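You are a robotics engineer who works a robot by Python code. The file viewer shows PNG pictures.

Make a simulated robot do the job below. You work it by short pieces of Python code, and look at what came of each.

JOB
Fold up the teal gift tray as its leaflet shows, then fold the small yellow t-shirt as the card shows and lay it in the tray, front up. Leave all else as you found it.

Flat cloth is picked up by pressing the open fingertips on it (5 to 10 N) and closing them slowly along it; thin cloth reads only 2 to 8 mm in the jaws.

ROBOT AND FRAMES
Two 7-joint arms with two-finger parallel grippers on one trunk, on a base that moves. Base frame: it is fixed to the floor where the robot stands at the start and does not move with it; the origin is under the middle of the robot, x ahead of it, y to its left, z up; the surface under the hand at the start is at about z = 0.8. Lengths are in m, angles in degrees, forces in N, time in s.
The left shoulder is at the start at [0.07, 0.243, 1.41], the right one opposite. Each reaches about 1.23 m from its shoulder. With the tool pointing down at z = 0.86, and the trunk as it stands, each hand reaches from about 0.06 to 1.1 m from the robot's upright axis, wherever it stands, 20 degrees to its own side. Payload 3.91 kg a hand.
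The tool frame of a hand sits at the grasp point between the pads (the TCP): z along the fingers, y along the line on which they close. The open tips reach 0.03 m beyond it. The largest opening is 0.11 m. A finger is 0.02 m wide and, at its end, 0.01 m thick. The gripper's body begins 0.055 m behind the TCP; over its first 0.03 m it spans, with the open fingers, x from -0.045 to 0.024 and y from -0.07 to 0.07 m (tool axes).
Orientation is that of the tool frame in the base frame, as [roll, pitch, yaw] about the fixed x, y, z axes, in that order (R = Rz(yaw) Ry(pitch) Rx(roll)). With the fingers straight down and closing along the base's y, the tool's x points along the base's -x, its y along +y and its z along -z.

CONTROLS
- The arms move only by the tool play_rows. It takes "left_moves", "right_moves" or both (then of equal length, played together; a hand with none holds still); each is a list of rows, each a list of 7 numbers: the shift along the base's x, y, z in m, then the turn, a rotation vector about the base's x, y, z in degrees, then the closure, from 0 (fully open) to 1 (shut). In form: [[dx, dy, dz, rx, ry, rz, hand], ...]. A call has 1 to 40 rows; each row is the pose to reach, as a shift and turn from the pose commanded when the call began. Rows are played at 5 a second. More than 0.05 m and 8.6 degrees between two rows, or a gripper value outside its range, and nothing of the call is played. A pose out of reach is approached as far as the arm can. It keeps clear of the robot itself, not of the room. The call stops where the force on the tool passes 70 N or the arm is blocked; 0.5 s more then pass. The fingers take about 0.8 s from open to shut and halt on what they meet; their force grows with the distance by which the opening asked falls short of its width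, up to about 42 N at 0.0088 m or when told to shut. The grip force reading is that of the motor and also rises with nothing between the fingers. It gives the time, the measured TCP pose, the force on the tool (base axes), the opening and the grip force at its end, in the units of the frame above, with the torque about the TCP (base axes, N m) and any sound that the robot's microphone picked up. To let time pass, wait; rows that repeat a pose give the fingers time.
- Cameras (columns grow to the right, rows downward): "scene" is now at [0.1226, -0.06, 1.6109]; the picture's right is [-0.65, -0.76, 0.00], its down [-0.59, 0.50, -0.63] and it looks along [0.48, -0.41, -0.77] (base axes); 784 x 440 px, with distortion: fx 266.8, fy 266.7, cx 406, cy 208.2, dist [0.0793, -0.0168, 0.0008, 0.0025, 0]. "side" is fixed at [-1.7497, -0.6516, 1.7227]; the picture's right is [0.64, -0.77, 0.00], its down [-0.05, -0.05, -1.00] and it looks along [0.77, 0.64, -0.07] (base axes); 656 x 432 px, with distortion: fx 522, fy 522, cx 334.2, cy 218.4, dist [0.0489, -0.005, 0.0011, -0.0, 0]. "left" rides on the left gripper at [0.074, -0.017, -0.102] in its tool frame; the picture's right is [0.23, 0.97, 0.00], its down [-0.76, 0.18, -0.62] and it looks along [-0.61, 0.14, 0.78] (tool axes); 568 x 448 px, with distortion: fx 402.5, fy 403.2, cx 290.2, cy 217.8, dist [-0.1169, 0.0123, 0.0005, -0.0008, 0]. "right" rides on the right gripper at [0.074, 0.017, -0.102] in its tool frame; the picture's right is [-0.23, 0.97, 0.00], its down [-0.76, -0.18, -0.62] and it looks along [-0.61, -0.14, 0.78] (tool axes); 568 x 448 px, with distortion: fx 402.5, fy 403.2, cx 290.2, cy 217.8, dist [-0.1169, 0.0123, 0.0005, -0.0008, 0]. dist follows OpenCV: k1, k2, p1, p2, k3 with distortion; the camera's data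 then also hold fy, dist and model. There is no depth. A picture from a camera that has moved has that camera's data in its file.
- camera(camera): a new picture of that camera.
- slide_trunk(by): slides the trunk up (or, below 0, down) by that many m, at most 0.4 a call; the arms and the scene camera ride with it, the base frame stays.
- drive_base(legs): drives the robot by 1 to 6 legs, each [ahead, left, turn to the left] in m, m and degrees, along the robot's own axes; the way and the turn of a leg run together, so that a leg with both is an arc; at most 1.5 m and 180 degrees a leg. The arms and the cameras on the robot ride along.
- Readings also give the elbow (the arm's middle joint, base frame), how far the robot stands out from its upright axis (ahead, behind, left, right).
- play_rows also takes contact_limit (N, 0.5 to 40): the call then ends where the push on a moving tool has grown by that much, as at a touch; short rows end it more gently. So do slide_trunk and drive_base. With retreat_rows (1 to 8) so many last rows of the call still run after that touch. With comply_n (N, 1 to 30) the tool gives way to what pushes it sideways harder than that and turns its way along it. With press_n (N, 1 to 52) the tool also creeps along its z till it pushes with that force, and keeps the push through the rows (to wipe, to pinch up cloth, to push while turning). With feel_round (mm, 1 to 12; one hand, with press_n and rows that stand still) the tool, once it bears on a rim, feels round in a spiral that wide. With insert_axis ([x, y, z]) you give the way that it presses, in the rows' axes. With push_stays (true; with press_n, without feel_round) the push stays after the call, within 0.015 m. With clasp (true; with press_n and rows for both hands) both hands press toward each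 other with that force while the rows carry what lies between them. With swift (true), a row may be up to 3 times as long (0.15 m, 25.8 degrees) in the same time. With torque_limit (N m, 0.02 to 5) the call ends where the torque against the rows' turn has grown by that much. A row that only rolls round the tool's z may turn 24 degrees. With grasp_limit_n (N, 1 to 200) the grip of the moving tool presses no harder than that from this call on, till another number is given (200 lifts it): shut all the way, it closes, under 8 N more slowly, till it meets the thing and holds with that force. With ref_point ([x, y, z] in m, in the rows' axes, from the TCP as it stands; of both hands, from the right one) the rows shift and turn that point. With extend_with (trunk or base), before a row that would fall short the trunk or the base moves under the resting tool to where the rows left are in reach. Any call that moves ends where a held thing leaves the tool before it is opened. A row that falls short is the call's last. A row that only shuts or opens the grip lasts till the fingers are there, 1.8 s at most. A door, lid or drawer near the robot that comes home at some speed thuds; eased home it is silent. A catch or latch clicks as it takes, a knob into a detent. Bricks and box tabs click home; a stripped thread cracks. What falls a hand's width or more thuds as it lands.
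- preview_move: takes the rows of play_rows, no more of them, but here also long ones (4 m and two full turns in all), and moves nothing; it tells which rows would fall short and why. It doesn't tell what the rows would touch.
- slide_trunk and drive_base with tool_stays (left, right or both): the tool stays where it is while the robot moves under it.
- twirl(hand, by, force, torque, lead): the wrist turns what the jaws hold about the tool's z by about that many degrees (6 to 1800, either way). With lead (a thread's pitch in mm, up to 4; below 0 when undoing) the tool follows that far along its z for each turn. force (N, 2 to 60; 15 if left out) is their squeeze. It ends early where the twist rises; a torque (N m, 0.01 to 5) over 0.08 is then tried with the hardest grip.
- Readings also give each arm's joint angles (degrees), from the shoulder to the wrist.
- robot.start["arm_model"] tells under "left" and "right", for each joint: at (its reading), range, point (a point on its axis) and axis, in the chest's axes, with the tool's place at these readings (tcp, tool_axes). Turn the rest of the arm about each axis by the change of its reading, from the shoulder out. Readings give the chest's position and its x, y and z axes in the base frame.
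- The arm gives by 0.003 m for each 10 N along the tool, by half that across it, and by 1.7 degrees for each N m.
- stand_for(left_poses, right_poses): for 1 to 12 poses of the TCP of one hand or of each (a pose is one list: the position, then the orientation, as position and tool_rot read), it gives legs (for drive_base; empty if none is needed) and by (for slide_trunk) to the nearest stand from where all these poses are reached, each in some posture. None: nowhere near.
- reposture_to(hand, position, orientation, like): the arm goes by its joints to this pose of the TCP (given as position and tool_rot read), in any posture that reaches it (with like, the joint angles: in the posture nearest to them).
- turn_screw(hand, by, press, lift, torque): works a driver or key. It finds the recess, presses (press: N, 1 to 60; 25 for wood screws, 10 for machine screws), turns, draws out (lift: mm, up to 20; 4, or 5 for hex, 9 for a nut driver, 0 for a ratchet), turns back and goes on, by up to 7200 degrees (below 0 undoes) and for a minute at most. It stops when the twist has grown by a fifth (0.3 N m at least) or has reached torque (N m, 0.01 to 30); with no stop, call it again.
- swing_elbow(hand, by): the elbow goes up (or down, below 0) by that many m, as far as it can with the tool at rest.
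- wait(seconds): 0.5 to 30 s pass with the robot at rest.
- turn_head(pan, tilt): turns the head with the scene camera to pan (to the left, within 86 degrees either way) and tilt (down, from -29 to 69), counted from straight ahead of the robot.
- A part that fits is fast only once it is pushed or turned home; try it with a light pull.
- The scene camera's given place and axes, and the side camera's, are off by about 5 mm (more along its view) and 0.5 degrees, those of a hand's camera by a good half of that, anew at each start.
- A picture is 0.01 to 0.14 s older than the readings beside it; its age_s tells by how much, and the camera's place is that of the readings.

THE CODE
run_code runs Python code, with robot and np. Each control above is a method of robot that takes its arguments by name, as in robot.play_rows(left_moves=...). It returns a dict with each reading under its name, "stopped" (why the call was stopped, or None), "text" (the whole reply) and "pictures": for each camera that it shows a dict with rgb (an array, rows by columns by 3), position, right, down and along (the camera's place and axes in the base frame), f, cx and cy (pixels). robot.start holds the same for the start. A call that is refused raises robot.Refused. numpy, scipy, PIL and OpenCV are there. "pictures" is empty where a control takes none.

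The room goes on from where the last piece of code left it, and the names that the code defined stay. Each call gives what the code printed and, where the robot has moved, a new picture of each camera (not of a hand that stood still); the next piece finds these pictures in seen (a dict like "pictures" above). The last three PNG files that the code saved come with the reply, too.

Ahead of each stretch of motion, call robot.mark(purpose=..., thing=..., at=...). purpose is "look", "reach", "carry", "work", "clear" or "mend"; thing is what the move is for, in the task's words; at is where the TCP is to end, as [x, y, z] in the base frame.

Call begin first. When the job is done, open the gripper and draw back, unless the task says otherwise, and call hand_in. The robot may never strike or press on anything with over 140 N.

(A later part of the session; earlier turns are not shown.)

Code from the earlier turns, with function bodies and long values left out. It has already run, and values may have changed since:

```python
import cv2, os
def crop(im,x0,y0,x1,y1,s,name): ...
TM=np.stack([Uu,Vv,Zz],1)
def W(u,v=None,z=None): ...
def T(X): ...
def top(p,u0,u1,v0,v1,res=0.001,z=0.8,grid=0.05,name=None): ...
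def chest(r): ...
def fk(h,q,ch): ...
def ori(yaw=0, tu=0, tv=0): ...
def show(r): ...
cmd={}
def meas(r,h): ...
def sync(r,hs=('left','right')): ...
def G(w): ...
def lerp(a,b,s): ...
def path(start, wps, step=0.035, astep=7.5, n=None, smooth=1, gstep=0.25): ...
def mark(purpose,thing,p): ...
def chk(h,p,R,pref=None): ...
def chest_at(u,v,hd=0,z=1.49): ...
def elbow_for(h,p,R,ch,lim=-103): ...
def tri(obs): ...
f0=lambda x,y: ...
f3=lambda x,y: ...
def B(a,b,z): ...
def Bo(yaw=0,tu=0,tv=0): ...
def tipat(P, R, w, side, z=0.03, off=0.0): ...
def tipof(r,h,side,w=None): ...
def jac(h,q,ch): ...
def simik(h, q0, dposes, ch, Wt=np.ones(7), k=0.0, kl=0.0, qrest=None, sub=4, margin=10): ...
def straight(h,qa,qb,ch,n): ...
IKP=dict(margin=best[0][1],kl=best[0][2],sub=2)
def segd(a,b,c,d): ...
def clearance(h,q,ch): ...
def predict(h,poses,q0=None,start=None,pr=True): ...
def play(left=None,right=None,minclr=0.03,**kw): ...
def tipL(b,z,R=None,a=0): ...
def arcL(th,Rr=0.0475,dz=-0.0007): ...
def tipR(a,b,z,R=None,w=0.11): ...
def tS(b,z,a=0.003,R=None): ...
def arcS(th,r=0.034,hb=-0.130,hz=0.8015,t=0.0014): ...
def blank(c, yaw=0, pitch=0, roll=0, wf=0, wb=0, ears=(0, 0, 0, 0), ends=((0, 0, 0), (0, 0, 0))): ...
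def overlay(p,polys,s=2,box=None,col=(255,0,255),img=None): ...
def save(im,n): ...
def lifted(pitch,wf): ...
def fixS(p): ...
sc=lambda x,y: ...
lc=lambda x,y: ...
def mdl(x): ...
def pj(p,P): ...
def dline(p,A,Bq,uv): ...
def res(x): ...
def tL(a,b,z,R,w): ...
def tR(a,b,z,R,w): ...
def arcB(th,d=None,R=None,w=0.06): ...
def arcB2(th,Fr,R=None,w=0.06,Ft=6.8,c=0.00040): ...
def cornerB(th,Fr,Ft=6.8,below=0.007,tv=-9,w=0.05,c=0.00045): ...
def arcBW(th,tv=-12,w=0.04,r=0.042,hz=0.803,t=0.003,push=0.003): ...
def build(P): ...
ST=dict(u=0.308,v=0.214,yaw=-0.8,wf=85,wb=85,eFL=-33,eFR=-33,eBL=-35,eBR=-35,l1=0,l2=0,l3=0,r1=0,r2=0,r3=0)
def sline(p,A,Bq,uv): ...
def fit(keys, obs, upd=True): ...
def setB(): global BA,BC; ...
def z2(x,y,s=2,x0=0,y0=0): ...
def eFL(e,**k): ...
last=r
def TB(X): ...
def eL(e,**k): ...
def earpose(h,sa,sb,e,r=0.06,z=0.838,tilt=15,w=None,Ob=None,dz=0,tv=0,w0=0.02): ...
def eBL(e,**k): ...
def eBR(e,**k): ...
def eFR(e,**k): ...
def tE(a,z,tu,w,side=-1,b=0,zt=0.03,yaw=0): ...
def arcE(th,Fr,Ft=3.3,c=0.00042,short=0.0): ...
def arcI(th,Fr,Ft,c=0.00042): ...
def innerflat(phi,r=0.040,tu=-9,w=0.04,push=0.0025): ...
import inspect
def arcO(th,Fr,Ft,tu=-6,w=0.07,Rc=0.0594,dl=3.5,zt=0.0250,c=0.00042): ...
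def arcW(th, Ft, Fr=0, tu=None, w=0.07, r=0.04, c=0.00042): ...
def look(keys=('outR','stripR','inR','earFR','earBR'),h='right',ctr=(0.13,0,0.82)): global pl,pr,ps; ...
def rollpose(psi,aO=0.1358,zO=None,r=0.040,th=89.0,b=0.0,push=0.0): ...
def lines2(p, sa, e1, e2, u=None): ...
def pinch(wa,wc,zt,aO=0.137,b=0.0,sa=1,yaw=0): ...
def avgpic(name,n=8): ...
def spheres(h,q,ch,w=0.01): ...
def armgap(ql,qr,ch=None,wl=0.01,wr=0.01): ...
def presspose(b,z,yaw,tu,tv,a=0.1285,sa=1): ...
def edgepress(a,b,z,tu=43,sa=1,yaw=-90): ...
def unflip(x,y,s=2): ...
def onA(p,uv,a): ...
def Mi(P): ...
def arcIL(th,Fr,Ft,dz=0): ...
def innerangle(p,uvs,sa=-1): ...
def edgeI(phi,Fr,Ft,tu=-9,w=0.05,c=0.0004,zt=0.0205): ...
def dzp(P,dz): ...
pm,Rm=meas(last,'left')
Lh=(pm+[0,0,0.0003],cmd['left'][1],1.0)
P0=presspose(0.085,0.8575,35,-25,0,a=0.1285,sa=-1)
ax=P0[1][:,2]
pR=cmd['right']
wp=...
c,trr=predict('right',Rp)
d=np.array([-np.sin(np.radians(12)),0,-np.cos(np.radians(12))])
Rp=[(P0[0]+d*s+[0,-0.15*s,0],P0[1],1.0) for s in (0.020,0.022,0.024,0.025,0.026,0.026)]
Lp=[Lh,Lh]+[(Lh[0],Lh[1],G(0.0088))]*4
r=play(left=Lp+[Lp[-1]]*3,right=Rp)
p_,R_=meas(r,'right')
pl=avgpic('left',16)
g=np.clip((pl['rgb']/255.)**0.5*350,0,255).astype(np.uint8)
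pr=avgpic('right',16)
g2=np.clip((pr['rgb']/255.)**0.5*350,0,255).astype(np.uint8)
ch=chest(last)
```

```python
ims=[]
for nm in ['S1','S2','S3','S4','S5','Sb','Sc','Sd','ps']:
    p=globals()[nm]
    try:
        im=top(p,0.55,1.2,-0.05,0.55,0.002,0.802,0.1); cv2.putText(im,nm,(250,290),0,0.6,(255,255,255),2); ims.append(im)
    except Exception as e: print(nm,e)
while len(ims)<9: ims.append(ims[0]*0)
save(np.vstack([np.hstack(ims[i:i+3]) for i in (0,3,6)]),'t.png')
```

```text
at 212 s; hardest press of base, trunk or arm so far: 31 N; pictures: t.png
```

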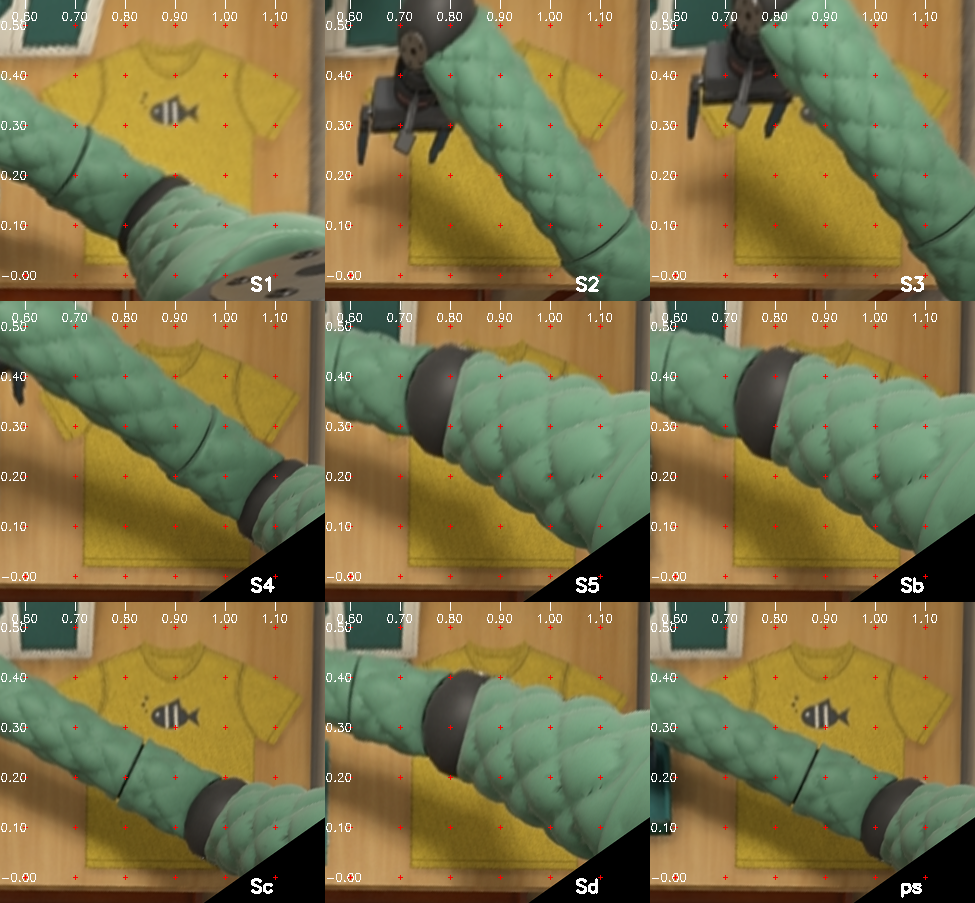

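```python
def tp(u,v,z,yaw=0,tu=0,tv=0,g=0.5):
    R=ori(yaw,tu,tv); return (np.array([u,v,z])-R@[0,0,0.03],R,g)
def simseq(h,q0,poses,ch):
    p0,R0,_,_=fk(h,q0,ch); d=[(W(p)-p0,TM@R@R0.T) for p,R,g in poses]
    return simik(h,q0,d,ch,**IKP)
def plan(c,ut,vh=0.412):
    S=[]
    S.append(('pick',[tp(0.75,0.42,0.90,-90),tp(0.75,0.42,0.80,-90)],[tp(1.03,0.42,0.90,90),tp(1.03,0.42,0.80,90)]))
    S.append(('lift',[tp(c-0.14,0.41,1.23,-90,0,30)],[tp(c+0.14,0.41,1.23,90,0,30)]))
    S.append(('lay',[tp(c-0.14,0.02,0.81,-90,0,30)],[tp(c+0.14,0.02,0.81,90,0,30)]))
    S.append(('toR',[tp(c-0.05,0.2,0.92,-45),tp(c+0.16,vh-0.015,0.88,0,0,10),tp(c+0.16,vh-0.015,0.80,0,0,10)],[tp(c+0.2,0.06,0.9,45),tp(c+0.24,0.09,0.80,0)]))
    S.append(('foldR',[tp(c+0.09,vh-0.015,0.88,0,0,10),tp(c+0.02,vh-0.015,0.81,0,0,10)],[tp(c+0.09,0.09,0.96,0,-10,10),tp(c-0.06,0.09,0.81,0,-15,10)]))
    S.append(('toL',[tp(c-0.1,vh-0.015,0.88,0,0,10),tp(c-0.16,vh-0.015,0.80,0,0,0)],[tp(c-0.15,0.09,0.88,0,0,10),tp(c-0.24,0.09,0.80,0,0,10)]))
    S.append(('foldL',[tp(c-0.09,vh-0.015,0.88,0,0,10),tp(c-0.02,vh-0.015,0.81,0,0,10)],[tp(c-0.09,0.09,0.96,0,0,10),tp(c+0.06,0.09,0.81,0,0,10)]))
    S.append(('toH',[tp(c-0.065,vh-0.015,0.88,-60),tp(c-0.065,vh-0.015,0.80,-90)],[tp(c+0.12,0.25,0.9,45),tp(c+0.065,vh-0.015,0.88,90),tp(c+0.065,vh-0.015,0.80,90)]))
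    S.append(('half',[tp(c-0.065,0.19,1.0,-90,0,15),tp(c-0.065,0.0,0.82,-90,0,15)],[tp(c+0.065,0.19,1.0,90,0,15),tp(c+0.065,0.0,0.82,90,0,15)]))
    S.append(('carry',[tp(c-0.065,0.1,1.1,-90,0,30),tp(ut-0.065,0.11,1.1,-90,0,30),tp(ut-0.065,0.31,0.82,-90,0,0)],[tp(c+0.065,0.1,1.1,90,0,30),tp(ut+0.065,0.11,1.1,90,0,30),tp(ut+0.065,0.31,0.82,90,0,0)]))
    return S
def evalplan(S,ch,verbose=False,q=None):
    q=q or {'left':np.array([25,0,-10,85,0,-100,0.]),'right':np.array([25,0,-10,85,0,-100,0.])}
    cur={}
    for h in q:
        p,R,_,_=fk(h,q[h],ch); cur[h]=(T(p),TM.T@R,0.5)
    out=[]
    for nm,wl,wr in S:
        n=max(len(path(cur['left'],wl,0.05,12)),len(path(cur['right'],wr,0.05,12)))
        tr={}; err=0
        for h,w in (('left',wl),('right',wr)):
            P=path(cur[h],w,n=n); tr[h]=simseq(h,q[h],P,ch); q[h]=tr[h][-1]; cur[h]=w[-1]
        cl=[min((clearance(h,x,ch)[:2] for x in tr[h]),key=lambda t:t[0]) for h in ('left','right')]
        gp=min(armgap(a,b,ch,0.05,0.05) for a,b in zip(tr['left'],tr['right']))
        out.append((nm,cl[0][0],cl[1][0],gp[0],min(tr['left'][:,3].min(),tr['right'][:,3].min())))
        if verbose: print('%6s'%nm,'L %.2f %s R %.2f %s'%(cl[0]+cl[1]),'gap',gp,q['left'].round(),q['right'].round(),T(fk('left',q['left'],ch)[2][3]).round(2),T(fk('right',q['right'],ch)[2][3]).round(2))
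    return out
import time; t0=time.time()
o=evalplan(plan(0.78,0.35),chest_at(0.60,-0.40,-15,1.48),True); print(time.time()-t0)
```

```text
pick L 0.14 table R 0.08 wallR gap (0.14, 18, 30) [ 31.   3. -28.  65.  17. -92. -51.] [ 39.  12. -31.  53.  28. -86. -89.] [0.44 0.02 1.04] [ 1.02 -0.08  1.09]
  lift L 0.16 table R 0.06 wallR gap (0.184, 18, 30) [  40.   22.  -32.  113.   20. -114.  -41.] [  41.   14.  -25.  102.   26. -103.  -72.] [0.29 0.11 1.11] [ 1.05 -0.07  1.11]
   lay L -0.03 lever R 0.03 wallR gap (0.184, 18, 30) [  7.  33. -68. 121. -11. -90.  -5.] [-16.  32. -25. 121.   9. -63. -67.] [ 0.14 -0.14  1.01] [ 1.08 -0.56  1.02]
   toR L -0.02 lever R 0.04 wallR gap (0.13, 32, 30) [ 37. -10. -36.  51.   6. -81.  49.] [  -1.   11.   -5.  104.   12. -102.   -7.] [0.57 0.02 1.08] [ 0.95 -0.4   0.95]
 foldR L 0.15 table R 0.12 wallR gap (0.076, 6, 30) [ 28.   2. -33.  71.   9. -88.  45.] [ -8.   0. -21. 111.  12. -92.   6.] [ 0.45 -0.    1.02] [ 0.83 -0.44  0.94]
   toL L 0.14 table R 0.31 wallR gap (0.038, 4, 16) [ 23.  13. -25.  78.  21. -95.  36.] [ -7.  -9. -40. 101. -15. -92.  22.] [ 0.34 -0.02  1.01] [ 0.73 -0.41  0.95]
 foldL L 0.14 table R 0.25 wallR gap (0.041, 5, 30) [ 26.   5. -32.  75.  10. -89.  44.] [ -7.   4. -17. 112.   2. -94.   3.] [ 0.42 -0.01  1.01] [ 0.87 -0.44  0.94]
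   toH L 0.14 table R 0.11 wallR gap (0.029, 18, 26) [ 36.  17. -49.  72.  37. -88. -38.] [ 36.   7. -42.  63.  28. -89. -73.] [0.34 0.07 1.07] [ 0.98 -0.08  1.07]
  half L 0.04 lever R 0.00 wallR gap (0.034, 18, 30) [ 15.  26. -69. 117.   8. -97.  -4.] [ -4.  34. -41. 122.  14. -83. -55.] [ 0.22 -0.09  1.  ] [ 1.12 -0.48  1.02]
 carry L -0.20 wallL R -0.01 wallR gap (0.034, 18, 30) [ 40.  65. -77.  98.  64. -62. -38.] [ 31. -18. -54.  59.  16. -91. -50.] [-0.04  0.02  1.29] [ 0.73 -0.08  1.06]
0.5093162059783936
at 212 s; hardest press of base, trunk or arm so far: 31 N; pictures: none, as the robot has not moved
```

```python
def plan(c,ut,yl=-90,yr=90,vh=0.412,tl=45,tn=35):
    S=[]
    S.append(('pick',[tp(0.75,0.42,0.90,yl),tp(0.75,0.42,0.80,yl)],[tp(1.03,0.42,0.90,yr),tp(1.03,0.42,0.80,yr)]))
    S.append(('lift',[tp(c-0.14,0.41,1.23,yl,0,tl)],[tp(c+0.14,0.41,1.23,yr,0,tl)]))
    S.append(('lay',[tp(c-0.14,0.02,0.81,yl,0,tn)],[tp(c+0.14,0.02,0.81,yr,0,tn)]))
    S.append(('toR',[tp(c-0.05,0.2,0.92,yl/2,0,20),tp(c+0.16,vh-0.015,0.88,0,0,15),tp(c+0.16,vh-0.015,0.80,0,0,15)],[tp(c+0.2,0.06,0.9,yr/2,0,20),tp(c+0.24,0.09,0.80,0,0,10)]))
    S.append(('foldR',[tp(c+0.09,vh-0.015,0.88,0,0,15),tp(c+0.02,vh-0.015,0.81,0,0,10)],[tp(c+0.09,0.09,0.96,0,-10,25),tp(c-0.06,0.09,0.81,0,-15,10)]))
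    S.append(('toL',[tp(c-0.1,vh-0.015,0.88,0,0,10),tp(c-0.16,vh-0.015,0.80,0,0,0)],[tp(c-0.15,0.09,0.88,0,0,15),tp(c-0.24,0.09,0.80,0,0,10)]))
    S.append(('foldL',[tp(c-0.09,vh-0.015,0.88,0,0,10),tp(c-0.02,vh-0.015,0.81,0,0,10)],[tp(c-0.09,0.09,0.96,0,0,25),tp(c+0.06,0.09,0.81,0,0,10)]))
    S.append(('toH',[tp(c-0.075,vh-0.015,0.88,yl*.7),tp(c-0.075,vh-0.015,0.80,yl)],[tp(c+0.12,0.25,0.9,yr/2),tp(c+0.075,vh-0.015,0.88,yr),tp(c+0.075,vh-0.015,0.80,yr)]))
    S.append(('half',[tp(c-0.075,0.19,1.0,yl,0,30),tp(c-0.075,0.0,0.82,yl,0,15)],[tp(c+0.075,0.19,1.0,yr,0,30),tp(c+0.075,0.0,0.82,yr,0,15)]))
    S.append(('carry',[tp(c-0.075,0.1,1.1,yl,0,45),tp(ut-0.075,0.11,1.1,yl,0,45),tp(ut-0.075,0.31,0.82,yl,0,10)],[tp(c+0.075,0.1,1.1,yr,0,45),tp(ut+0.075,0.11,1.1,yr,0,45),tp(ut+0.075,0.31,0.82,yr,0,10)]))
    return S
res=[]
for yl,yr in ((0,0),(-90,90),(90,-90),(90,90),(-90,-90)):
  for ub,vb,hd in ((0.62,-0.46,-15),(0.62,-0.52,-10),(0.66,-0.48,0),(0.58,-0.48,-20),(0.66,-0.5,-15)):
    o=evalplan(plan(0.78,0.35,yl,yr),chest_at(ub,vb,hd,1.48))
    A_=np.array([x[1:] for x in o])
    print((yl,yr),(ub,vb,hd),'L %.2f(%s) R %.2f(%s) gap %.3f(%s) q4 %.0f'%(A_[:,0].min(),o[A_[:,0].argmin()][0],A_[:,1].min(),o[A_[:,1].argmin()][0],A_[:,2].min(),o[A_[:,2].argmin()][0],A_[:,3].min()),'| L w/o carry %.2f'%A_[:-1,0].min())
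```

```text
(0, 0) (0.62, -0.46, -15) L -0.02(carry) R 0.10(pick) gap -0.039(toL) q4 36 | L w/o carry 0.14
(0, 0) (0.62, -0.52, -10) L 0.13(carry) R 0.10(pick) gap 0.004(toH) q4 -123 | L w/o carry 0.19
(0, 0) (0.66, -0.48, 0) L -0.14(carry) R 0.10(pick) gap 0.004(toH) q4 18 | L w/o carry 0.11
(0, 0) (0.58, -0.48, -20) L -0.03(carry) R 0.02(lay) gap -0.041(toL) q4 -114 | L w/o carry 0.14
(0, 0) (0.66, -0.5, -15) L 0.04(carry) R 0.10(pick) gap -0.073(toL) q4 15 | L w/o carry 0.17
(-90, 90) (0.62, -0.46, -15) L -0.17(carry) R -0.01(carry) gap -0.041(toL) q4 36 | L w/o carry 0.06
(-90, 90) (0.62, -0.52, -10) L 0.10(lay) R -0.14(foldR) gap 0.044(toH) q4 -123 | L w/o carry 0.10
(-90, 90) (0.66, -0.48, 0) L -0.16(carry) R -0.07(carry) gap 0.010(toL) q4 18 | L w/o carry 0.05
(-90, 90) (0.58, -0.48, -20) L -0.16(carry) R 0.04(carry) gap -0.044(toL) q4 12 | L w/o carry 0.04
(-90, 90) (0.66, -0.5, -15) L -0.10(carry) R -0.05(carry) gap -0.075(toL) q4 15 | L w/o carry 0.09
(90, -90) (0.62, -0.46, -15) L 0.05(carry) R 0.01(toR) gap -0.046(toH) q4 36 | L w/o carry 0.15
(90, -90) (0.62, -0.52, -10) L 0.13(carry) R 0.04(toR) gap -0.046(toH) q4 -123 | L w/o carry 0.19
(90, -90) (0.66, -0.48, 0) L -0.08(carry) R -0.02(toR) gap -0.046(toH) q4 18 | L w/o carry 0.17
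(90, -90) (0.58, -0.48, -20) L 0.04(carry) R 0.10(pick) gap -0.046(toH) q4 -114 | L w/o carry 0.15
(90, -90) (0.66, -0.5, -15) L 0.11(carry) R -0.02(toR) gap -0.046(toH) q4 15 | L w/o carry 0.16
(90, 90) (0.62, -0.46, -15) L 0.05(carry) R -0.01(carry) gap -0.005(toH) q4 36 | L w/o carry 0.15
(90, 90) (0.62, -0.52, -10) L 0.13(carry) R -0.01(carry) gap -0.005(toH) q4 -123 | L w/o carry 0.19
(90, 90) (0.66, -0.48, 0) L -0.08(carry) R -0.07(carry) gap -0.005(toH) q4 18 | L w/o carry 0.17
(90, 90) (0.58, -0.48, -20) L 0.04(carry) R 0.04(carry) gap -0.005(toH) q4 9 | L w/o carry 0.15
(90, 90) (0.66, -0.5, -15) L 0.11(carry) R -0.05(carry) gap -0.034(toL) q4 15 | L w/o carry 0.16
(-90, -90) (0.62, -0.46, -15) L -0.17(carry) R 0.01(toR) gap -0.041(toL) q4 36 | L w/o carry 0.06
(-90, -90) (0.62, -0.52, -10) L 0.10(lay) R 0.10(pick) gap -0.001(toH) q4 -123 | L w/o carry 0.10
(-90, -90) (0.66, -0.48, 0) L -0.16(carry) R -0.02(toR) gap -0.001(toH) q4 18 | L w/o carry 0.05
(-90, -90) (0.58, -0.48, -20) L -0.16(carry) R 0.05(toR) gap -0.044(toL) q4 12 | L w/o carry 0.04
(-90, -90) (0.66, -0.5, -15) L -0.10(carry) R -0.02(toR) gap -0.075(toL) q4 15 | L w/o carry 0.09
at 212 s; hardest press of base, trunk or arm so far: 31 N; pictures: none, as the robot has not moved
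```

```python
ch=chest(last); pL=cmd['left']; pR=cmd['right']
pm,Rm=meas(last,'right'); ax=pR[1][:,2]
dt=np.array([-0.082,0.0,0])
Rrel=[(pR[0]+[0.002,0.001,0.010],pR[1],1.0),(pm+[0.001,0,0.003],pR[1],1.0),(pm-0.025*ax,pR[1],1.0)]
Rend=tp(0.50,0.30,0.93,25,0,8,G(0.05))
Rrel+=path(Rrel[-1],[(pm-0.06*ax+[0.02,0,0],pR[1],0.9),Rend],n=12)
pe=pL[0]+dt+[0,0,0.001]
Lrel=[pL]*3+path(pL,[(pe,pL[1],pL[2])],step=0.022)+[(pe,pL[1],G(0.022)),(pe+[0,0,0.014],pL[1],G(0.03))]
Lend=tp(0.27,0.22,0.93,15,0,8,G(0.05))
Lrel+=path(Lrel[-1],[(pe+[0,0.002,0.066],pL[1],G(0.045)),Lend],step=0.035)
print(len(Lrel),len(Rrel))
cl,trl=predict('left',Lrel); cr,trr=predict('right',Rrel)
n=max(len(trl),len(trr)); print(min(armgap(trl[min(i,len(trl)-1)],trr[min(i,len(trr)-1)]) for i in range(n)))
q={'left':trl[-1],'right':trr[-1]}
for s in np.linspace(0,1,5):
    c2=chest_at(0.724+(0.63-0.724)*s,-0.47+0.02*s,28.2-33.2*s,1.48)
    print([ (T(fk(h,q[h],c2)[0]).round(2),T(fk(h,q[h],c2)[2][3]).round(2)) for h in q])
def plan2(c,vh=0.412):
    S=plan(c,0.37,0,0,vh,tl=40,tn=30); return S[:7]
evalplan(plan2(0.81),chest_at(0.63,-0.45,-5,1.48),True,dict(q));
```

```text
15 15
  pred left min clr 0.127 lever at [ 0.35 -0.33  0.99] end el [ 0.39 -0.28  1.01] [  25.   -3.  -13.   85.    5. -103.    2.]
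  pred right min clr 0.158 wallR at [0.96 0.07 1.1 ] end el [0.96 0.07 1.1 ] [ 35.  28. -44.  95.  36. -98.  44.]
(0.031, 15, 31)
[(array([0.27, 0.21, 0.97]), array([ 0.39, -0.28,  1.01])), (array([0.5 , 0.29, 0.99]), array([0.96, 0.07, 1.1 ]))]
[(array([0.35, 0.28, 0.97]), array([ 0.39, -0.23,  1.01])), (array([0.59, 0.32, 0.99]), array([1.02, 0.04, 1.1 ]))]
[(array([0.44, 0.32, 0.97]), array([ 0.41, -0.18,  1.01])), (array([0.68, 0.33, 0.99]), array([ 1.06, -0.01,  1.1 ]))]
[(array([0.53, 0.35, 0.97]), array([ 0.43, -0.14,  1.01])), (array([0.77, 0.33, 0.99]), array([ 1.1 , -0.06,  1.1 ]))]
[(array([0.62, 0.37, 0.97]), array([ 0.45, -0.11,  1.01])), (array([0.86, 0.31, 0.99]), array([ 1.13, -0.13,  1.1 ]))]
  pick L 0.18 table R -0.02 wallR gap (0.099, 18, 30) [ 37. -13. -13.  47.  -2. -87.  24.] [ 43.  24. -44.  53.  45. -80.  11.] [ 0.55 -0.03  1.09] [ 1.09 -0.06  1.13]
  lift L 0.17 table R -0.08 wallR gap (0.134, 18, 30) [  34.   -6.  -19.  103.  -11. -101.   20.] [ 44.  37. -35. 105.  35. -85.  33.] [ 0.49 -0.05  1.06] [ 1.2  -0.11  1.18]
   lay L 0.17 table R -0.15 wallR gap (0.134, 18, 30) [-16.   4. -34. 115. -24. -76.  39.] [ -6.  51. -40. 120.   9. -59.  52.] [ 0.36 -0.48  0.95] [ 1.27 -0.45  1.12]
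   toR L 0.16 wallR R -0.20 wallR gap (0.097, 32, 30) [ 47. -22. -43.  25.   7. -65.  48.] [  8.  53. -41. 107.  40. -70.  35.] [ 0.65 -0.01  1.17] [ 1.29 -0.37  1.15]
 foldR L 0.17 wallR R -0.17 wallR gap (0.093, 7, 30) [ 40.  -5. -47.  52.  18. -79.  45.] [ 12.  33. -48. 110.  35. -75.  44.] [ 0.5  -0.01  1.09] [ 1.15 -0.31  1.03]
   toL L 0.20 table R -0.01 wallR gap (0.039, 4, 17) [ 37.   7. -41.  62.  28. -88.  36.] [ 18.  13. -60. 101.  14. -92.  56.] [ 0.37 -0.02  1.07] [ 0.98 -0.24  0.98]
 foldL L 0.20 table R -0.09 wallR gap (0.051, 4, 17) [ 39.  -1. -46.  57.  19. -81.  44.] [ 13.  40. -49. 111.  29. -81.  46.] [ 0.46 -0.01  1.08] [ 1.21 -0.31  1.07]
at 212 s; hardest press of base, trunk or arm so far: 31 N; pictures: none, as the robot has not moved
```

```python
n1=3+len(path(pL,[(pe,pL[1],pL[2])],step=0.022))
mark('carry','teal gift tray: slide aside to make room for the shirt',pe)
r=play(left=Lrel[:n1],right=Rrel[:n1],quiet=True)
mark('clear','teal gift tray',Lend[0])
r=play(left=Lrel[n1:],right=Rrel[n1:])
ST['u']+=-0.082; setB()
mark('reach','small yellow t-shirt: tuck the elbow before turning to it',Rend[0])
r=robot.swing_elbow(hand='right',by=-0.10); last=r; sync(r,['right']); show(r)
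ps=fixS(avgpic('scene',16))
m=build(ST); sel={k:m[k] for k in ('base','wallF','wallB','stripL','stripR')}
c=pj(ps,B(0,0,0.82))[0].astype(int); bx=(c[0]-65,c[1]-60,c[0]+65,c[1]+60)
save(np.hstack([overlay(ps,{},5,bx),overlay(ps,sel,5,bx)]),'s.png')
top(ps,0.55,1.2,-0.05,0.55,0.0008,0.802,0.05,'t.png');
```

```text
pred left min clr 0.126 lever at [ 0.35 -0.33  0.99] end el [ 0.38 -0.28  1.  ] [  25.   -3.  -14.   87.    5. -103.    2.]
  pred right min clr 0.162 wallR at [0.96 0.07 1.09] end el [0.96 0.07 1.09] [ 34.  27. -45.  95.  34. -98.  44.]
stopped: None | t 216.6
left T [0.2707 0.2158 0.9598] z [-0.    0.14 -0.99] y [-0.97 -0.25 -0.03] F [-0.6 -0.1  0.2] M [ 0.01 -0.09 -0.02] w 0.0486 g 0.1 el [ 0.39 -0.28  1.01] q [  25   -3  -14   87    5 -103    2]
right T [0.5009 0.2959 0.9606] z [ 0.    0.14 -0.99] y [-0.91 -0.42 -0.06] F [-0.4 -0.3 -0.1] M [ 0.05 -0.07  0.01] w 0.0499 g 0.1 el [0.96 0.07 1.09] q [ 34  28 -45  95  35 -98  44]
  > left joints allow a turn about the tool's z of: [210.0, -30.0]
  > right joints allow a turn about the tool's z of: [170.0, -240.0]
  > hardest press of base, trunk or arm so far: 31 N
  > stops so far: 2
stopped: None | t 218.4
left T [0.2703 0.2159 0.9595] z [-0.    0.14 -0.99] y [-0.97 -0.25 -0.03] F [-0.7 -0.4  0.3] M [ 0.03 -0.1  -0.02] w 0.0486 g 0.0 el [ 0.39 -0.28  1.01] q [  25   -3  -14   87    5 -103    2]
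right T [0.5009 0.2957 0.9598] z [ 0.    0.14 -0.99] y [-0.9  -0.42 -0.06] F [-0.3 -0.3  0.2] M [ 0.03 -0.04  0.  ] w 0.0499 g 0.1 el [ 0.83 -0.08  0.99] q [  21    6  -15   94    5 -107   18]
  > hardest press of base, trunk or arm so far: 31 N
  > stops so far: 2
at 218 s; hardest press of base, trunk or arm so far: 31 N; pictures: scene, right, left, side, s.png, t.png
```

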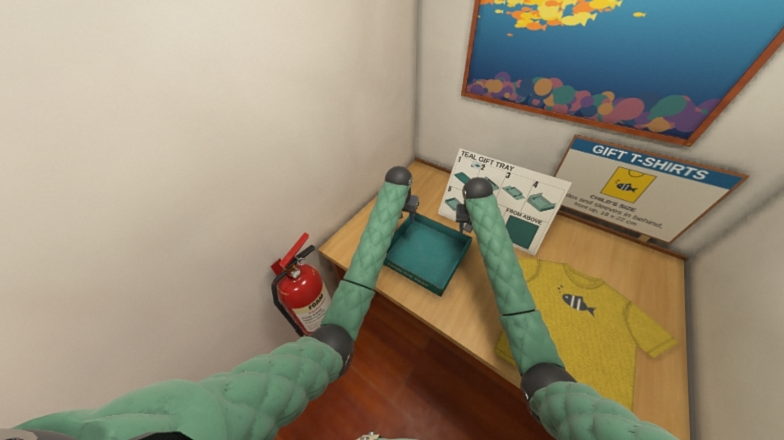

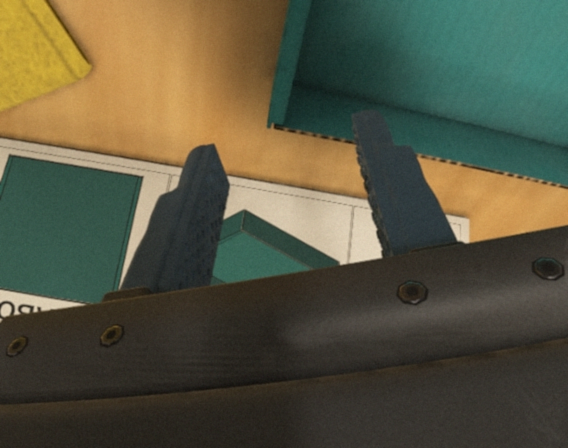

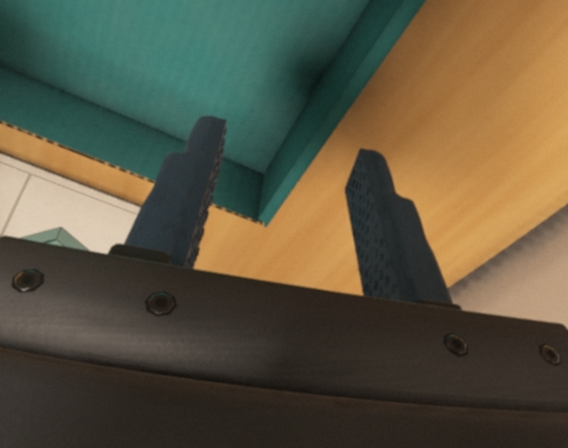

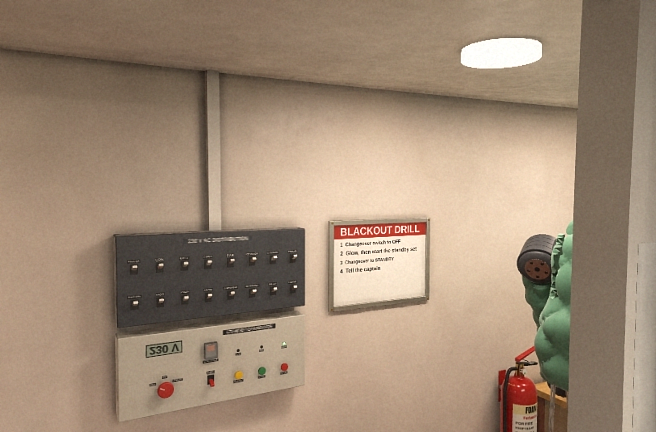

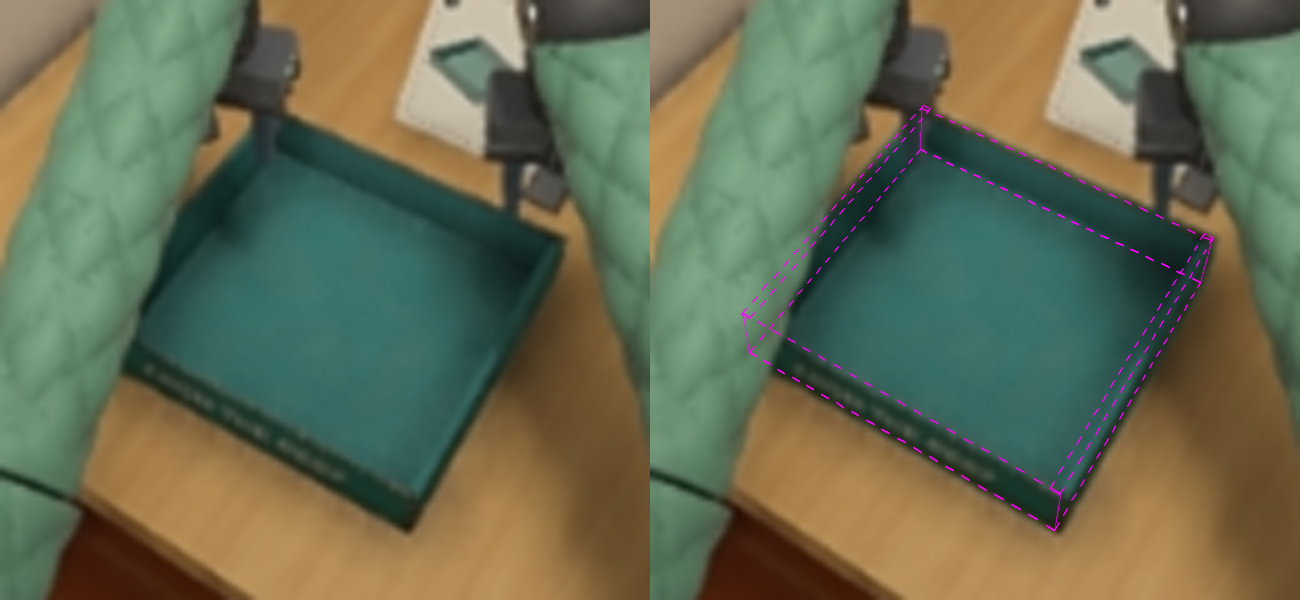

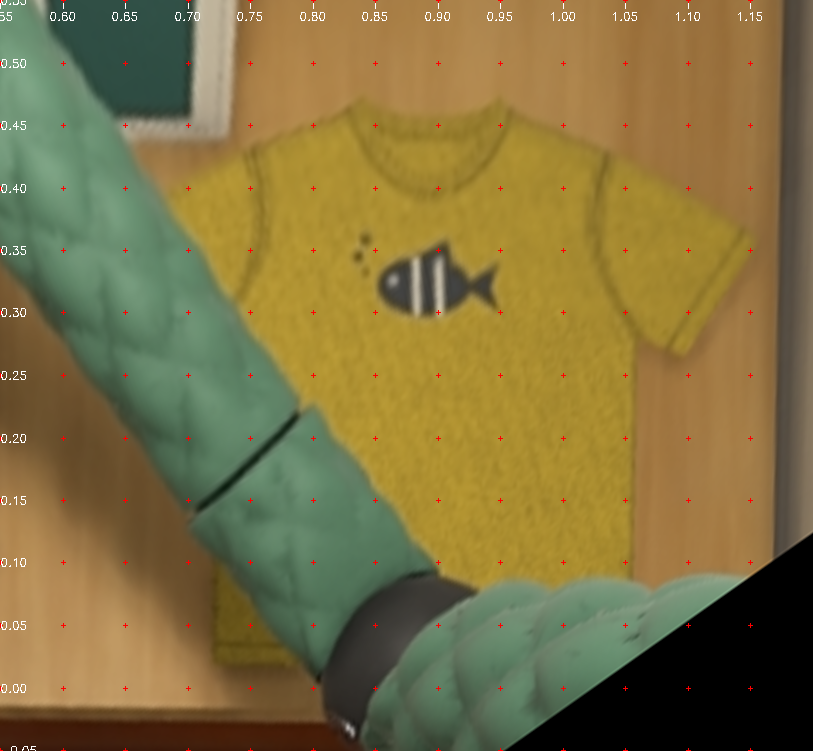

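```python
q={h:np.array(last[h+'_joint angles']) for h in ('left','right')}
for st in ((0.63,-0.45,-5),(0.64,-0.44,-12),(0.60,-0.44,-12),(0.67,-0.46,0)):
    print(st,[ (T(fk(h,q[h],chest_at(*st,1.48))[0]).round(2),T(fk(h,q[h],chest_at(*st,1.48))[2][3]).round(2)) for h in q])
    evalplan(plan2(0.81,0.42),chest_at(*st,1.48),True,dict(q));
```

```text
(0.63, -0.45, -5) [(array([0.62, 0.36, 0.97]), array([ 0.45, -0.11,  1.01])), (array([0.86, 0.3 , 0.97]), array([ 0.93, -0.19,  0.99]))]
  pick L 0.18 table R 0.10 wallR gap (0.095, 18, 30) [ 37. -13. -13.  47.  -2. -87.  24.] [ 36.  11. -11.  53.  16. -88.  -3.] [ 0.55 -0.03  1.09] [ 1.   -0.08  1.08]
  lift L 0.17 table R 0.10 wallR gap (0.134, 18, 30) [  34.   -6.  -19.  103.  -11. -101.   21.] [ 33.  11.  -7. 105.  14. -97.   7.] [ 0.49 -0.05  1.06] [ 1.   -0.1   1.06]
   lay L 0.17 table R 0.11 wallR gap (0.134, 18, 30) [-16.   4. -34. 115. -24. -76.  39.] [-23.  15.  -4. 120.   9. -66.   7.] [ 0.36 -0.48  0.95] [ 0.99 -0.59  0.99]
   toR L 0.16 wallR R 0.06 wallR gap (0.099, 32, 30) [ 50. -23. -42.  21.   8. -63.  48.] [ -7.  21.  -2. 107.  21. -88.   3.] [ 0.66 -0.    1.19] [ 1.06 -0.45  0.98]
 foldR L 0.17 wallR R 0.06 wallR gap (0.098, 7, 30) [ 41.  -5. -47.  51.  19. -79.  45.] [ -6.   5. -16. 110.  16. -90.  12.] [ 0.5 -0.   1.1] [ 0.91 -0.43  0.94]
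   toL L 0.20 table R 0.22 wallR gap (0.041, 4, 17) [ 38.   7. -42.  60.  29. -88.  35.] [ -2.  -6. -33. 101. -10. -93.  26.] [ 0.38 -0.01  1.07] [ 0.8  -0.39  0.95]
 foldL L 0.20 table R 0.14 wallR gap (0.053, 4, 17) [ 40.  -2. -46.  56.  20. -80.  44.] [ -5.  12. -15. 111.   9. -93.  13.] [ 0.46 -0.01  1.08] [ 0.98 -0.43  0.95]
(0.64, -0.44, -12) [(array([0.73, 0.37, 0.97]), array([ 0.5 , -0.08,  1.01])), (array([0.96, 0.28, 0.97]), array([ 0.97, -0.21,  0.99]))]
  pick L 0.14 table R 0.10 wallR gap (0.097, 18, 30) [ 32.  -8.  -8.  58.  -3. -91.  23.] [ 39.   5. -16.  48.  14. -86.  -3.] [ 0.55 -0.04  1.05] [ 0.99 -0.07  1.09]
  lift L 0.15 table R 0.10 wallR gap (0.134, 18, 30) [  31.   -2.  -13.  110.  -11. -104.   20.] [ 35.   5. -13. 103.  12. -96.   6.] [ 0.5  -0.03  1.04] [ 1.   -0.1   1.07]
   lay L 0.15 table R 0.12 wallR gap (0.134, 18, 30) [-21.   4. -28. 118. -25. -75.  39.] [-19.  16. -12. 119.   8. -67.   6.] [ 0.36 -0.48  0.96] [ 0.99 -0.59  0.98]
   toR L 0.16 wallR R 0.06 wallR gap (0.099, 32, 30) [ 39. -16. -28.  42.  -4. -73.  44.] [ -2.  19. -10. 105.  19. -89.   2.] [ 0.64 -0.02  1.1 ] [ 1.06 -0.45  0.97]
 foldR L 0.17 wallR R 0.07 wallR gap (0.059, 6, 30) [ 32.  -5. -26.  61.   3. -84.  37.] [ -4.   3. -23. 108.  15. -91.  11.] [ 0.53 -0.04  1.04] [ 0.9  -0.43  0.94]
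   toL L 0.15 table R 0.23 wallR gap (-0.008, 4, 17) [ 28.   6. -19.  69.  13. -94.  27.] [ -1.  -8. -39.  98. -11. -93.  26.] [ 0.43 -0.04  1.02] [ 0.79 -0.39  0.95]
 foldL L 0.15 table R 0.15 wallR gap (0.005, 4, 16) [ 30.  -2. -25.  65.   5. -86.  35.] [ -2.  10. -22. 109.   7. -94.  12.] [ 0.51 -0.05  1.03] [ 0.97 -0.43  0.95]
(0.6, -0.44, -12) [(array([0.69, 0.37, 0.97]), array([ 0.46, -0.08,  1.01])), (array([0.92, 0.28, 0.97]), array([ 0.93, -0.21,  0.99]))]
  pick L 0.14 table R 0.10 wallR gap (0.096, 18, 30) [ 34. -10.  -9.  54.  -4. -90.  25.] [ 40.   6. -15.  46.  15. -85.  -6.] [ 0.54 -0.03  1.06] [ 0.97 -0.07  1.1 ]
  lift L 0.15 table R 0.10 wallR gap (0.134, 18, 30) [  32.   -4.  -16.  107.  -14. -103.   22.] [ 36.   8. -11. 102.  15. -95.   4.] [ 0.48 -0.03  1.04] [ 0.98 -0.11  1.07]
   lay L 0.16 table R 0.14 wallR gap (0.134, 18, 30) [-18.   3. -31. 116. -27. -77.  42.] [-19.  16.  -7. 118.  12. -67.   2.] [ 0.33 -0.46  0.95] [ 0.96 -0.59  0.98]
   toR L 0.16 wallR R 0.08 wallR gap (0.099, 32, 30) [ 45. -18. -33.  32.   0. -69.  49.] [ -2.  20.  -7. 104.  21. -89.  -1.] [0.63 0.   1.14] [ 1.03 -0.45  0.97]
 foldR L 0.17 wallR R 0.09 wallR gap (0.085, 6, 30) [ 36.  -4. -34.  57.   9. -82.  43.] [ -4.   5. -19. 108.  17. -91.   9.] [ 0.5  -0.01  1.06] [ 0.88 -0.44  0.94]
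   toL L 0.16 table R 0.25 wallR gap (0.028, 4, 17) [ 31.   7. -27.  66.  19. -92.  33.] [ -2.  -6. -37. 100. -10. -93.  23.] [ 0.39 -0.02  1.04] [ 0.77 -0.4   0.95]
 foldL L 0.17 table R 0.17 wallR gap (0.041, 4, 17) [ 34.  -1. -33.  61.  10. -84.  41.] [ -3.  12. -18. 109.  10. -93.  10.] [ 0.47 -0.02  1.05] [ 0.95 -0.44  0.95]
(0.67, -0.46, 0) [(array([0.59, 0.35, 0.97]), array([ 0.46, -0.14,  1.01])), (array([0.83, 0.31, 0.97]), array([ 0.95, -0.17,  0.99]))]
  pick L 0.20 table R 0.09 wallR gap (0.096, 18, 30) [ 40. -14. -18.  42.   1. -84.  22.] [ 33.  13.  -9.  57.  16. -89.   0.] [ 0.56 -0.04  1.11] [ 1.02 -0.08  1.06]
  lift L 0.18 table R 0.09 wallR gap (0.134, 18, 30) [ 35.  -6. -22. 101.  -7. -99.  21.] [ 32.  13.  -6. 107.  12. -98.  10.] [ 0.49 -0.06  1.07] [ 1.03 -0.09  1.06]
   lay L 0.18 table R 0.08 wallR gap (0.134, 18, 30) [-13.   7. -36. 115. -20. -76.  37.] [-25.  14.  -4. 121.   6. -66.  12.] [ 0.38 -0.49  0.95] [ 1.04 -0.58  0.99]
   toR L 0.16 wallR R 0.02 wallR gap (0.099, 32, 30) [ 51. -26. -46.  16.  12. -60.  45.] [-10.  21.  -1. 109.  20. -88.   7.] [ 0.69 -0.01  1.21] [ 1.1  -0.44  0.98]
 foldR L 0.17 wallR R 0.03 wallR gap (0.096, 7, 30) [ 44.  -7. -52.  48.  23. -76.  43.] [ -7.   5. -15. 110.  15. -89.  16.] [ 0.52 -0.01  1.11] [ 0.94 -0.42  0.94]
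   toL L 0.22 table R 0.19 wallR gap (0.033, 4, 17) [ 42.   6. -47.  55.  33. -85.  33.] [ -1.  -7. -32.  99. -11. -94.  30.] [ 0.4  -0.02  1.1 ] [ 0.82 -0.37  0.95]
 foldL L 0.22 table R 0.11 wallR gap (0.042, 4, 17) [ 42.  -3. -52.  53.  24. -78.  42.] [ -7.  12. -13. 112.   8. -93.  17.] [ 0.48 -0.02  1.1 ] [ 1.01 -0.42  0.95]
at 218 s; hardest press of base, trunk or arm so far: 31 N; pictures: none, as the robot has not moved
```

```python
def basepose(r):
    x,y,hd=r['robot x, y, heading']; p=T([x,y,0]); return p[0],p[1],hd+21.6
def drive_to(u,v,hd,**kw):
    global last
    u0,v0,h0=basepose(last); a=np.radians(h0); th=np.radians(hd-h0)
    ah=np.array([-np.sin(a),np.cos(a)]); lf=np.array([-np.cos(a),-np.sin(a)]); D=np.array([u-u0,v-v0]); d=np.array([D@ah,D@lf])
    V=np.eye(2) if abs(th)<1e-3 else np.array([[np.sin(th),-(1-np.cos(th))],[1-np.cos(th),np.sin(th)]])/th
    leg=np.linalg.solve(V,d); print('leg',leg.round(3),round(hd-h0,1))
    r=robot.drive_base(legs=[[float(leg[0]),float(leg[1]),float(hd-h0)]],**kw); last=r; sync(r); show(r); print('base',np.round(basepose(r),3)); return r
mark('reach','small yellow t-shirt: stand facing it',np.array([0.92,0.28,0.96]))
r=drive_to(0.61,-0.44,-10)
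ps=fixS(avgpic('scene',16)); pl=avgpic('left'); pr=avgpic('right')
save(np.hstack([top(p,0.55,1.2,-0.05,0.55,0.0012,0.802,0.05) for p in (ps,pl,pr)]),'t.png')
```

```text
leg [0.056 0.111] -38.2
stopped: None | t 220.7
left T [0.6773 0.3844 0.96  ] z [ 0.08  0.11 -0.99] y [-0.92  0.4  -0.03] F [-0.2  0.1  0.6] M [-0.03 -0.03  0.  ] w 0.0486 g 0.1 el [ 0.46 -0.08  1.01] q [  25   -3  -14   87    5 -103    2]
right T [0.9079 0.306  0.9606] z [ 0.09  0.11 -0.99] y [-0.97  0.23 -0.06] F [-0.4  0.1  0.1] M [-0.02 -0.04 -0.01] w 0.0499 g 0.0 el [ 0.94 -0.19  0.99] q [  21    6  -15   94    5 -107   18]
  > hardest press of base, trunk or arm so far: 31 N
  > stops so far: 2
base [ 0.61  -0.438 -9.7  ]
at 221 s; hardest press of base, trunk or arm so far: 31 N; pictures: scene, right, left, side, t.png
```

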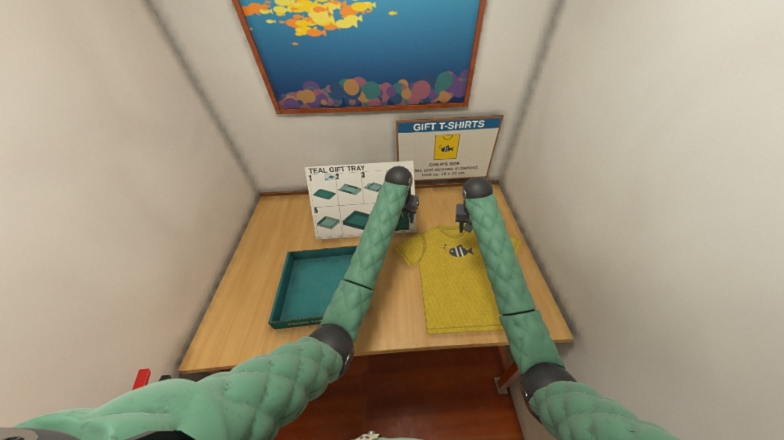

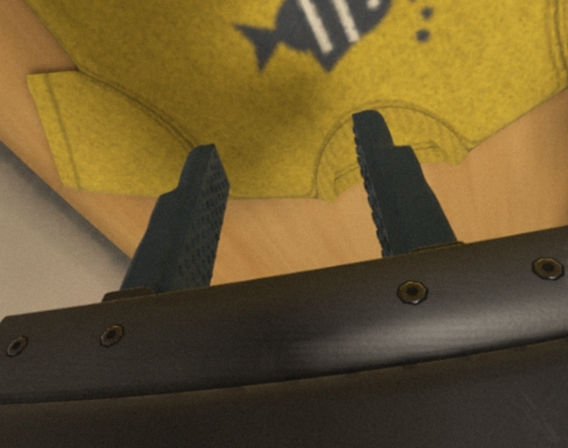

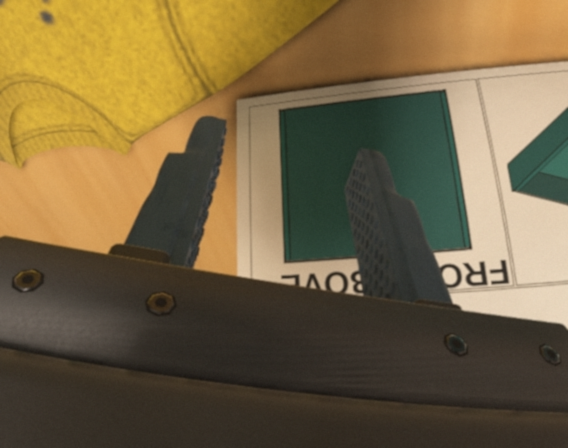

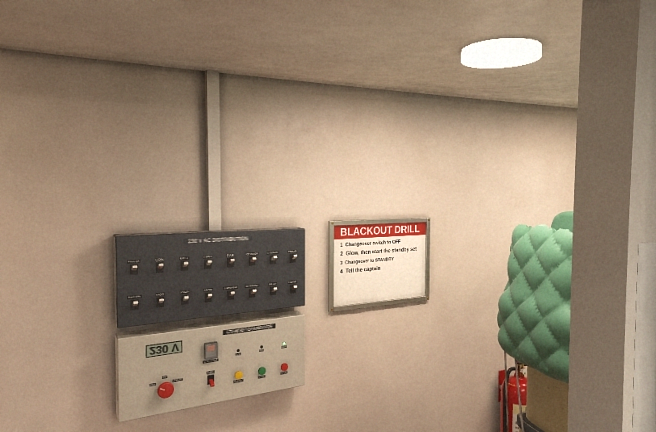

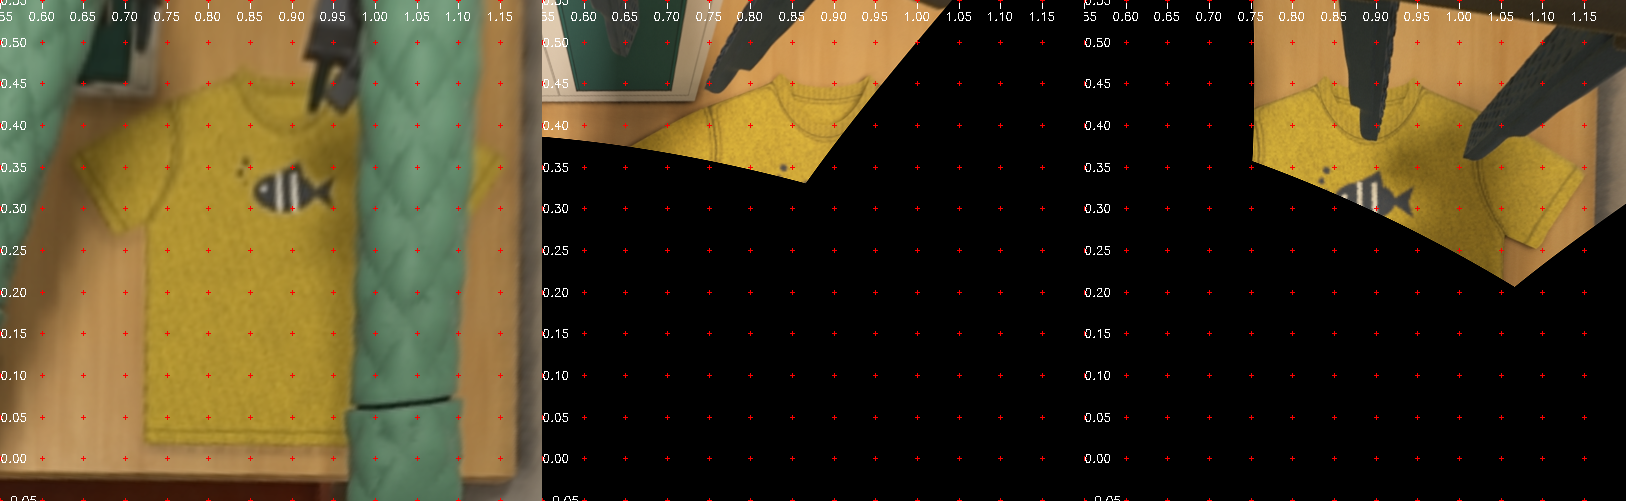

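```python
def plan3(c=0.86,dv=-0.012):
    S=[]; vf,vn=0.388,0.04
    S.append(('pick',[tp(0.721,vf,0.86),tp(0.721,vf,0.80)],[tp(0.74,vn,0.87,0,0,10),tp(0.733,vn,0.80,0,0,10)]))
    vf+=dv; vn+=dv
    S.append(('lift',[tp(0.84,vf,1.24,0,0,25)],[tp(0.84,vn,1.23,0,0,50)]))
    S.append(('left',[tp(c-0.27,vf,1.24,0,0,25)],[tp(c-0.27,vn,1.23,0,0,50)]))
    S.append(('lay',[tp(c+0.09,vf,0.865,0,0,10)],[tp(c+0.09,vn,0.855,0,0,12)]))
    S.append(('back',[tp(c+0.03,vf,0.815,0,25,10)],[tp(c+0.04,vn,0.815,0,25,10)]))
    S.append(('toL',[tp(c-0.05,vf,0.9,0,10,5),tp(c-0.24,0.335,0.87),tp(c-0.24,0.335,0.80)],[tp(c-0.05,vn,0.9,0,10,15),tp(c-0.158,vn,0.87,0,0,10),tp(c-0.158,vn,0.80,0,0,10)]))
    S.append(('foldL',[tp(c-0.09,0.335,0.945,0,0,5),tp(c+0.05,0.335,0.82,0,-25,10)],[tp(c-0.09,vn,0.85,0,0,12),tp(c-0.04,vn,0.815,0,-25,10)]))
    return S
q={h:np.array(last[h+'_joint angles']) for h in ('left','right')}
evalplan(plan3(),chest(last),True,dict(q));
```

```text
pick L 0.14 table R 0.18 wallR gap (0.057, 5, 30) [ 27. -10. -11.  65.  -4. -94.  23.] [ -8.   9. -29. 114.   0. -93.  21.] [ 0.52 -0.07  1.03] [ 0.91 -0.46  0.95]
  lift L 0.15 table R 0.13 wallR gap (0.045, 4, 30) [  40.  -16.  -23.   93.  -14. -115.   30.] [   2.   15.  -19.  156.    3. -104.   18.] [ 0.6  -0.01  1.11] [ 0.99 -0.38  0.96]
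  left L 0.19 table R 0.15 wallR gap (0.011, 4, 34) [  32.  -16.   -0.  111.  -23. -118.   -0.] [   2.   -7.  -53.  144.  -35. -106.   19.] [ 0.58 -0.05  1.06] [ 0.77 -0.35  0.95]
   lay L 0.18 wallR R 0.12 wallR gap (-0.035, 4, 34) [ 37. -17. -30.  53.  -2. -86.  43.] [-12.  17.  -8. 121.  14. -94.   7.] [ 0.61 -0.03  1.09] [ 1.   -0.51  0.97]
  back L 0.15 table R 0.13 wallR gap (0.111, 6, 17) [ 27.  -9. -23.  65.  19. -71.  29.] [ -9.  14. -25. 115. -18. -99.  17.] [ 0.52 -0.07  1.02] [ 0.96 -0.48  0.96]
   toL L 0.13 table R 0.16 wallR gap (0.115, 5, 17) [ 21.   7. -23.  80.  14. -98.  31.] [-11.   3. -28. 114.  -6. -93.  17.] [ 0.37 -0.1   0.99] [ 0.85 -0.48  0.95]
 foldL L 0.13 wallR R 0.20 wallR gap (0.096, 5, 30) [ 41. -18. -43.  41.  -7. -97.  54.] [-13.   9.  -8. 115.  32. -90.   2.] [ 0.63 -0.01  1.12] [ 0.92 -0.5   0.95]
at 221 s; hardest press of base, trunk or arm so far: 31 N; pictures: none, as the robot has not moved
```

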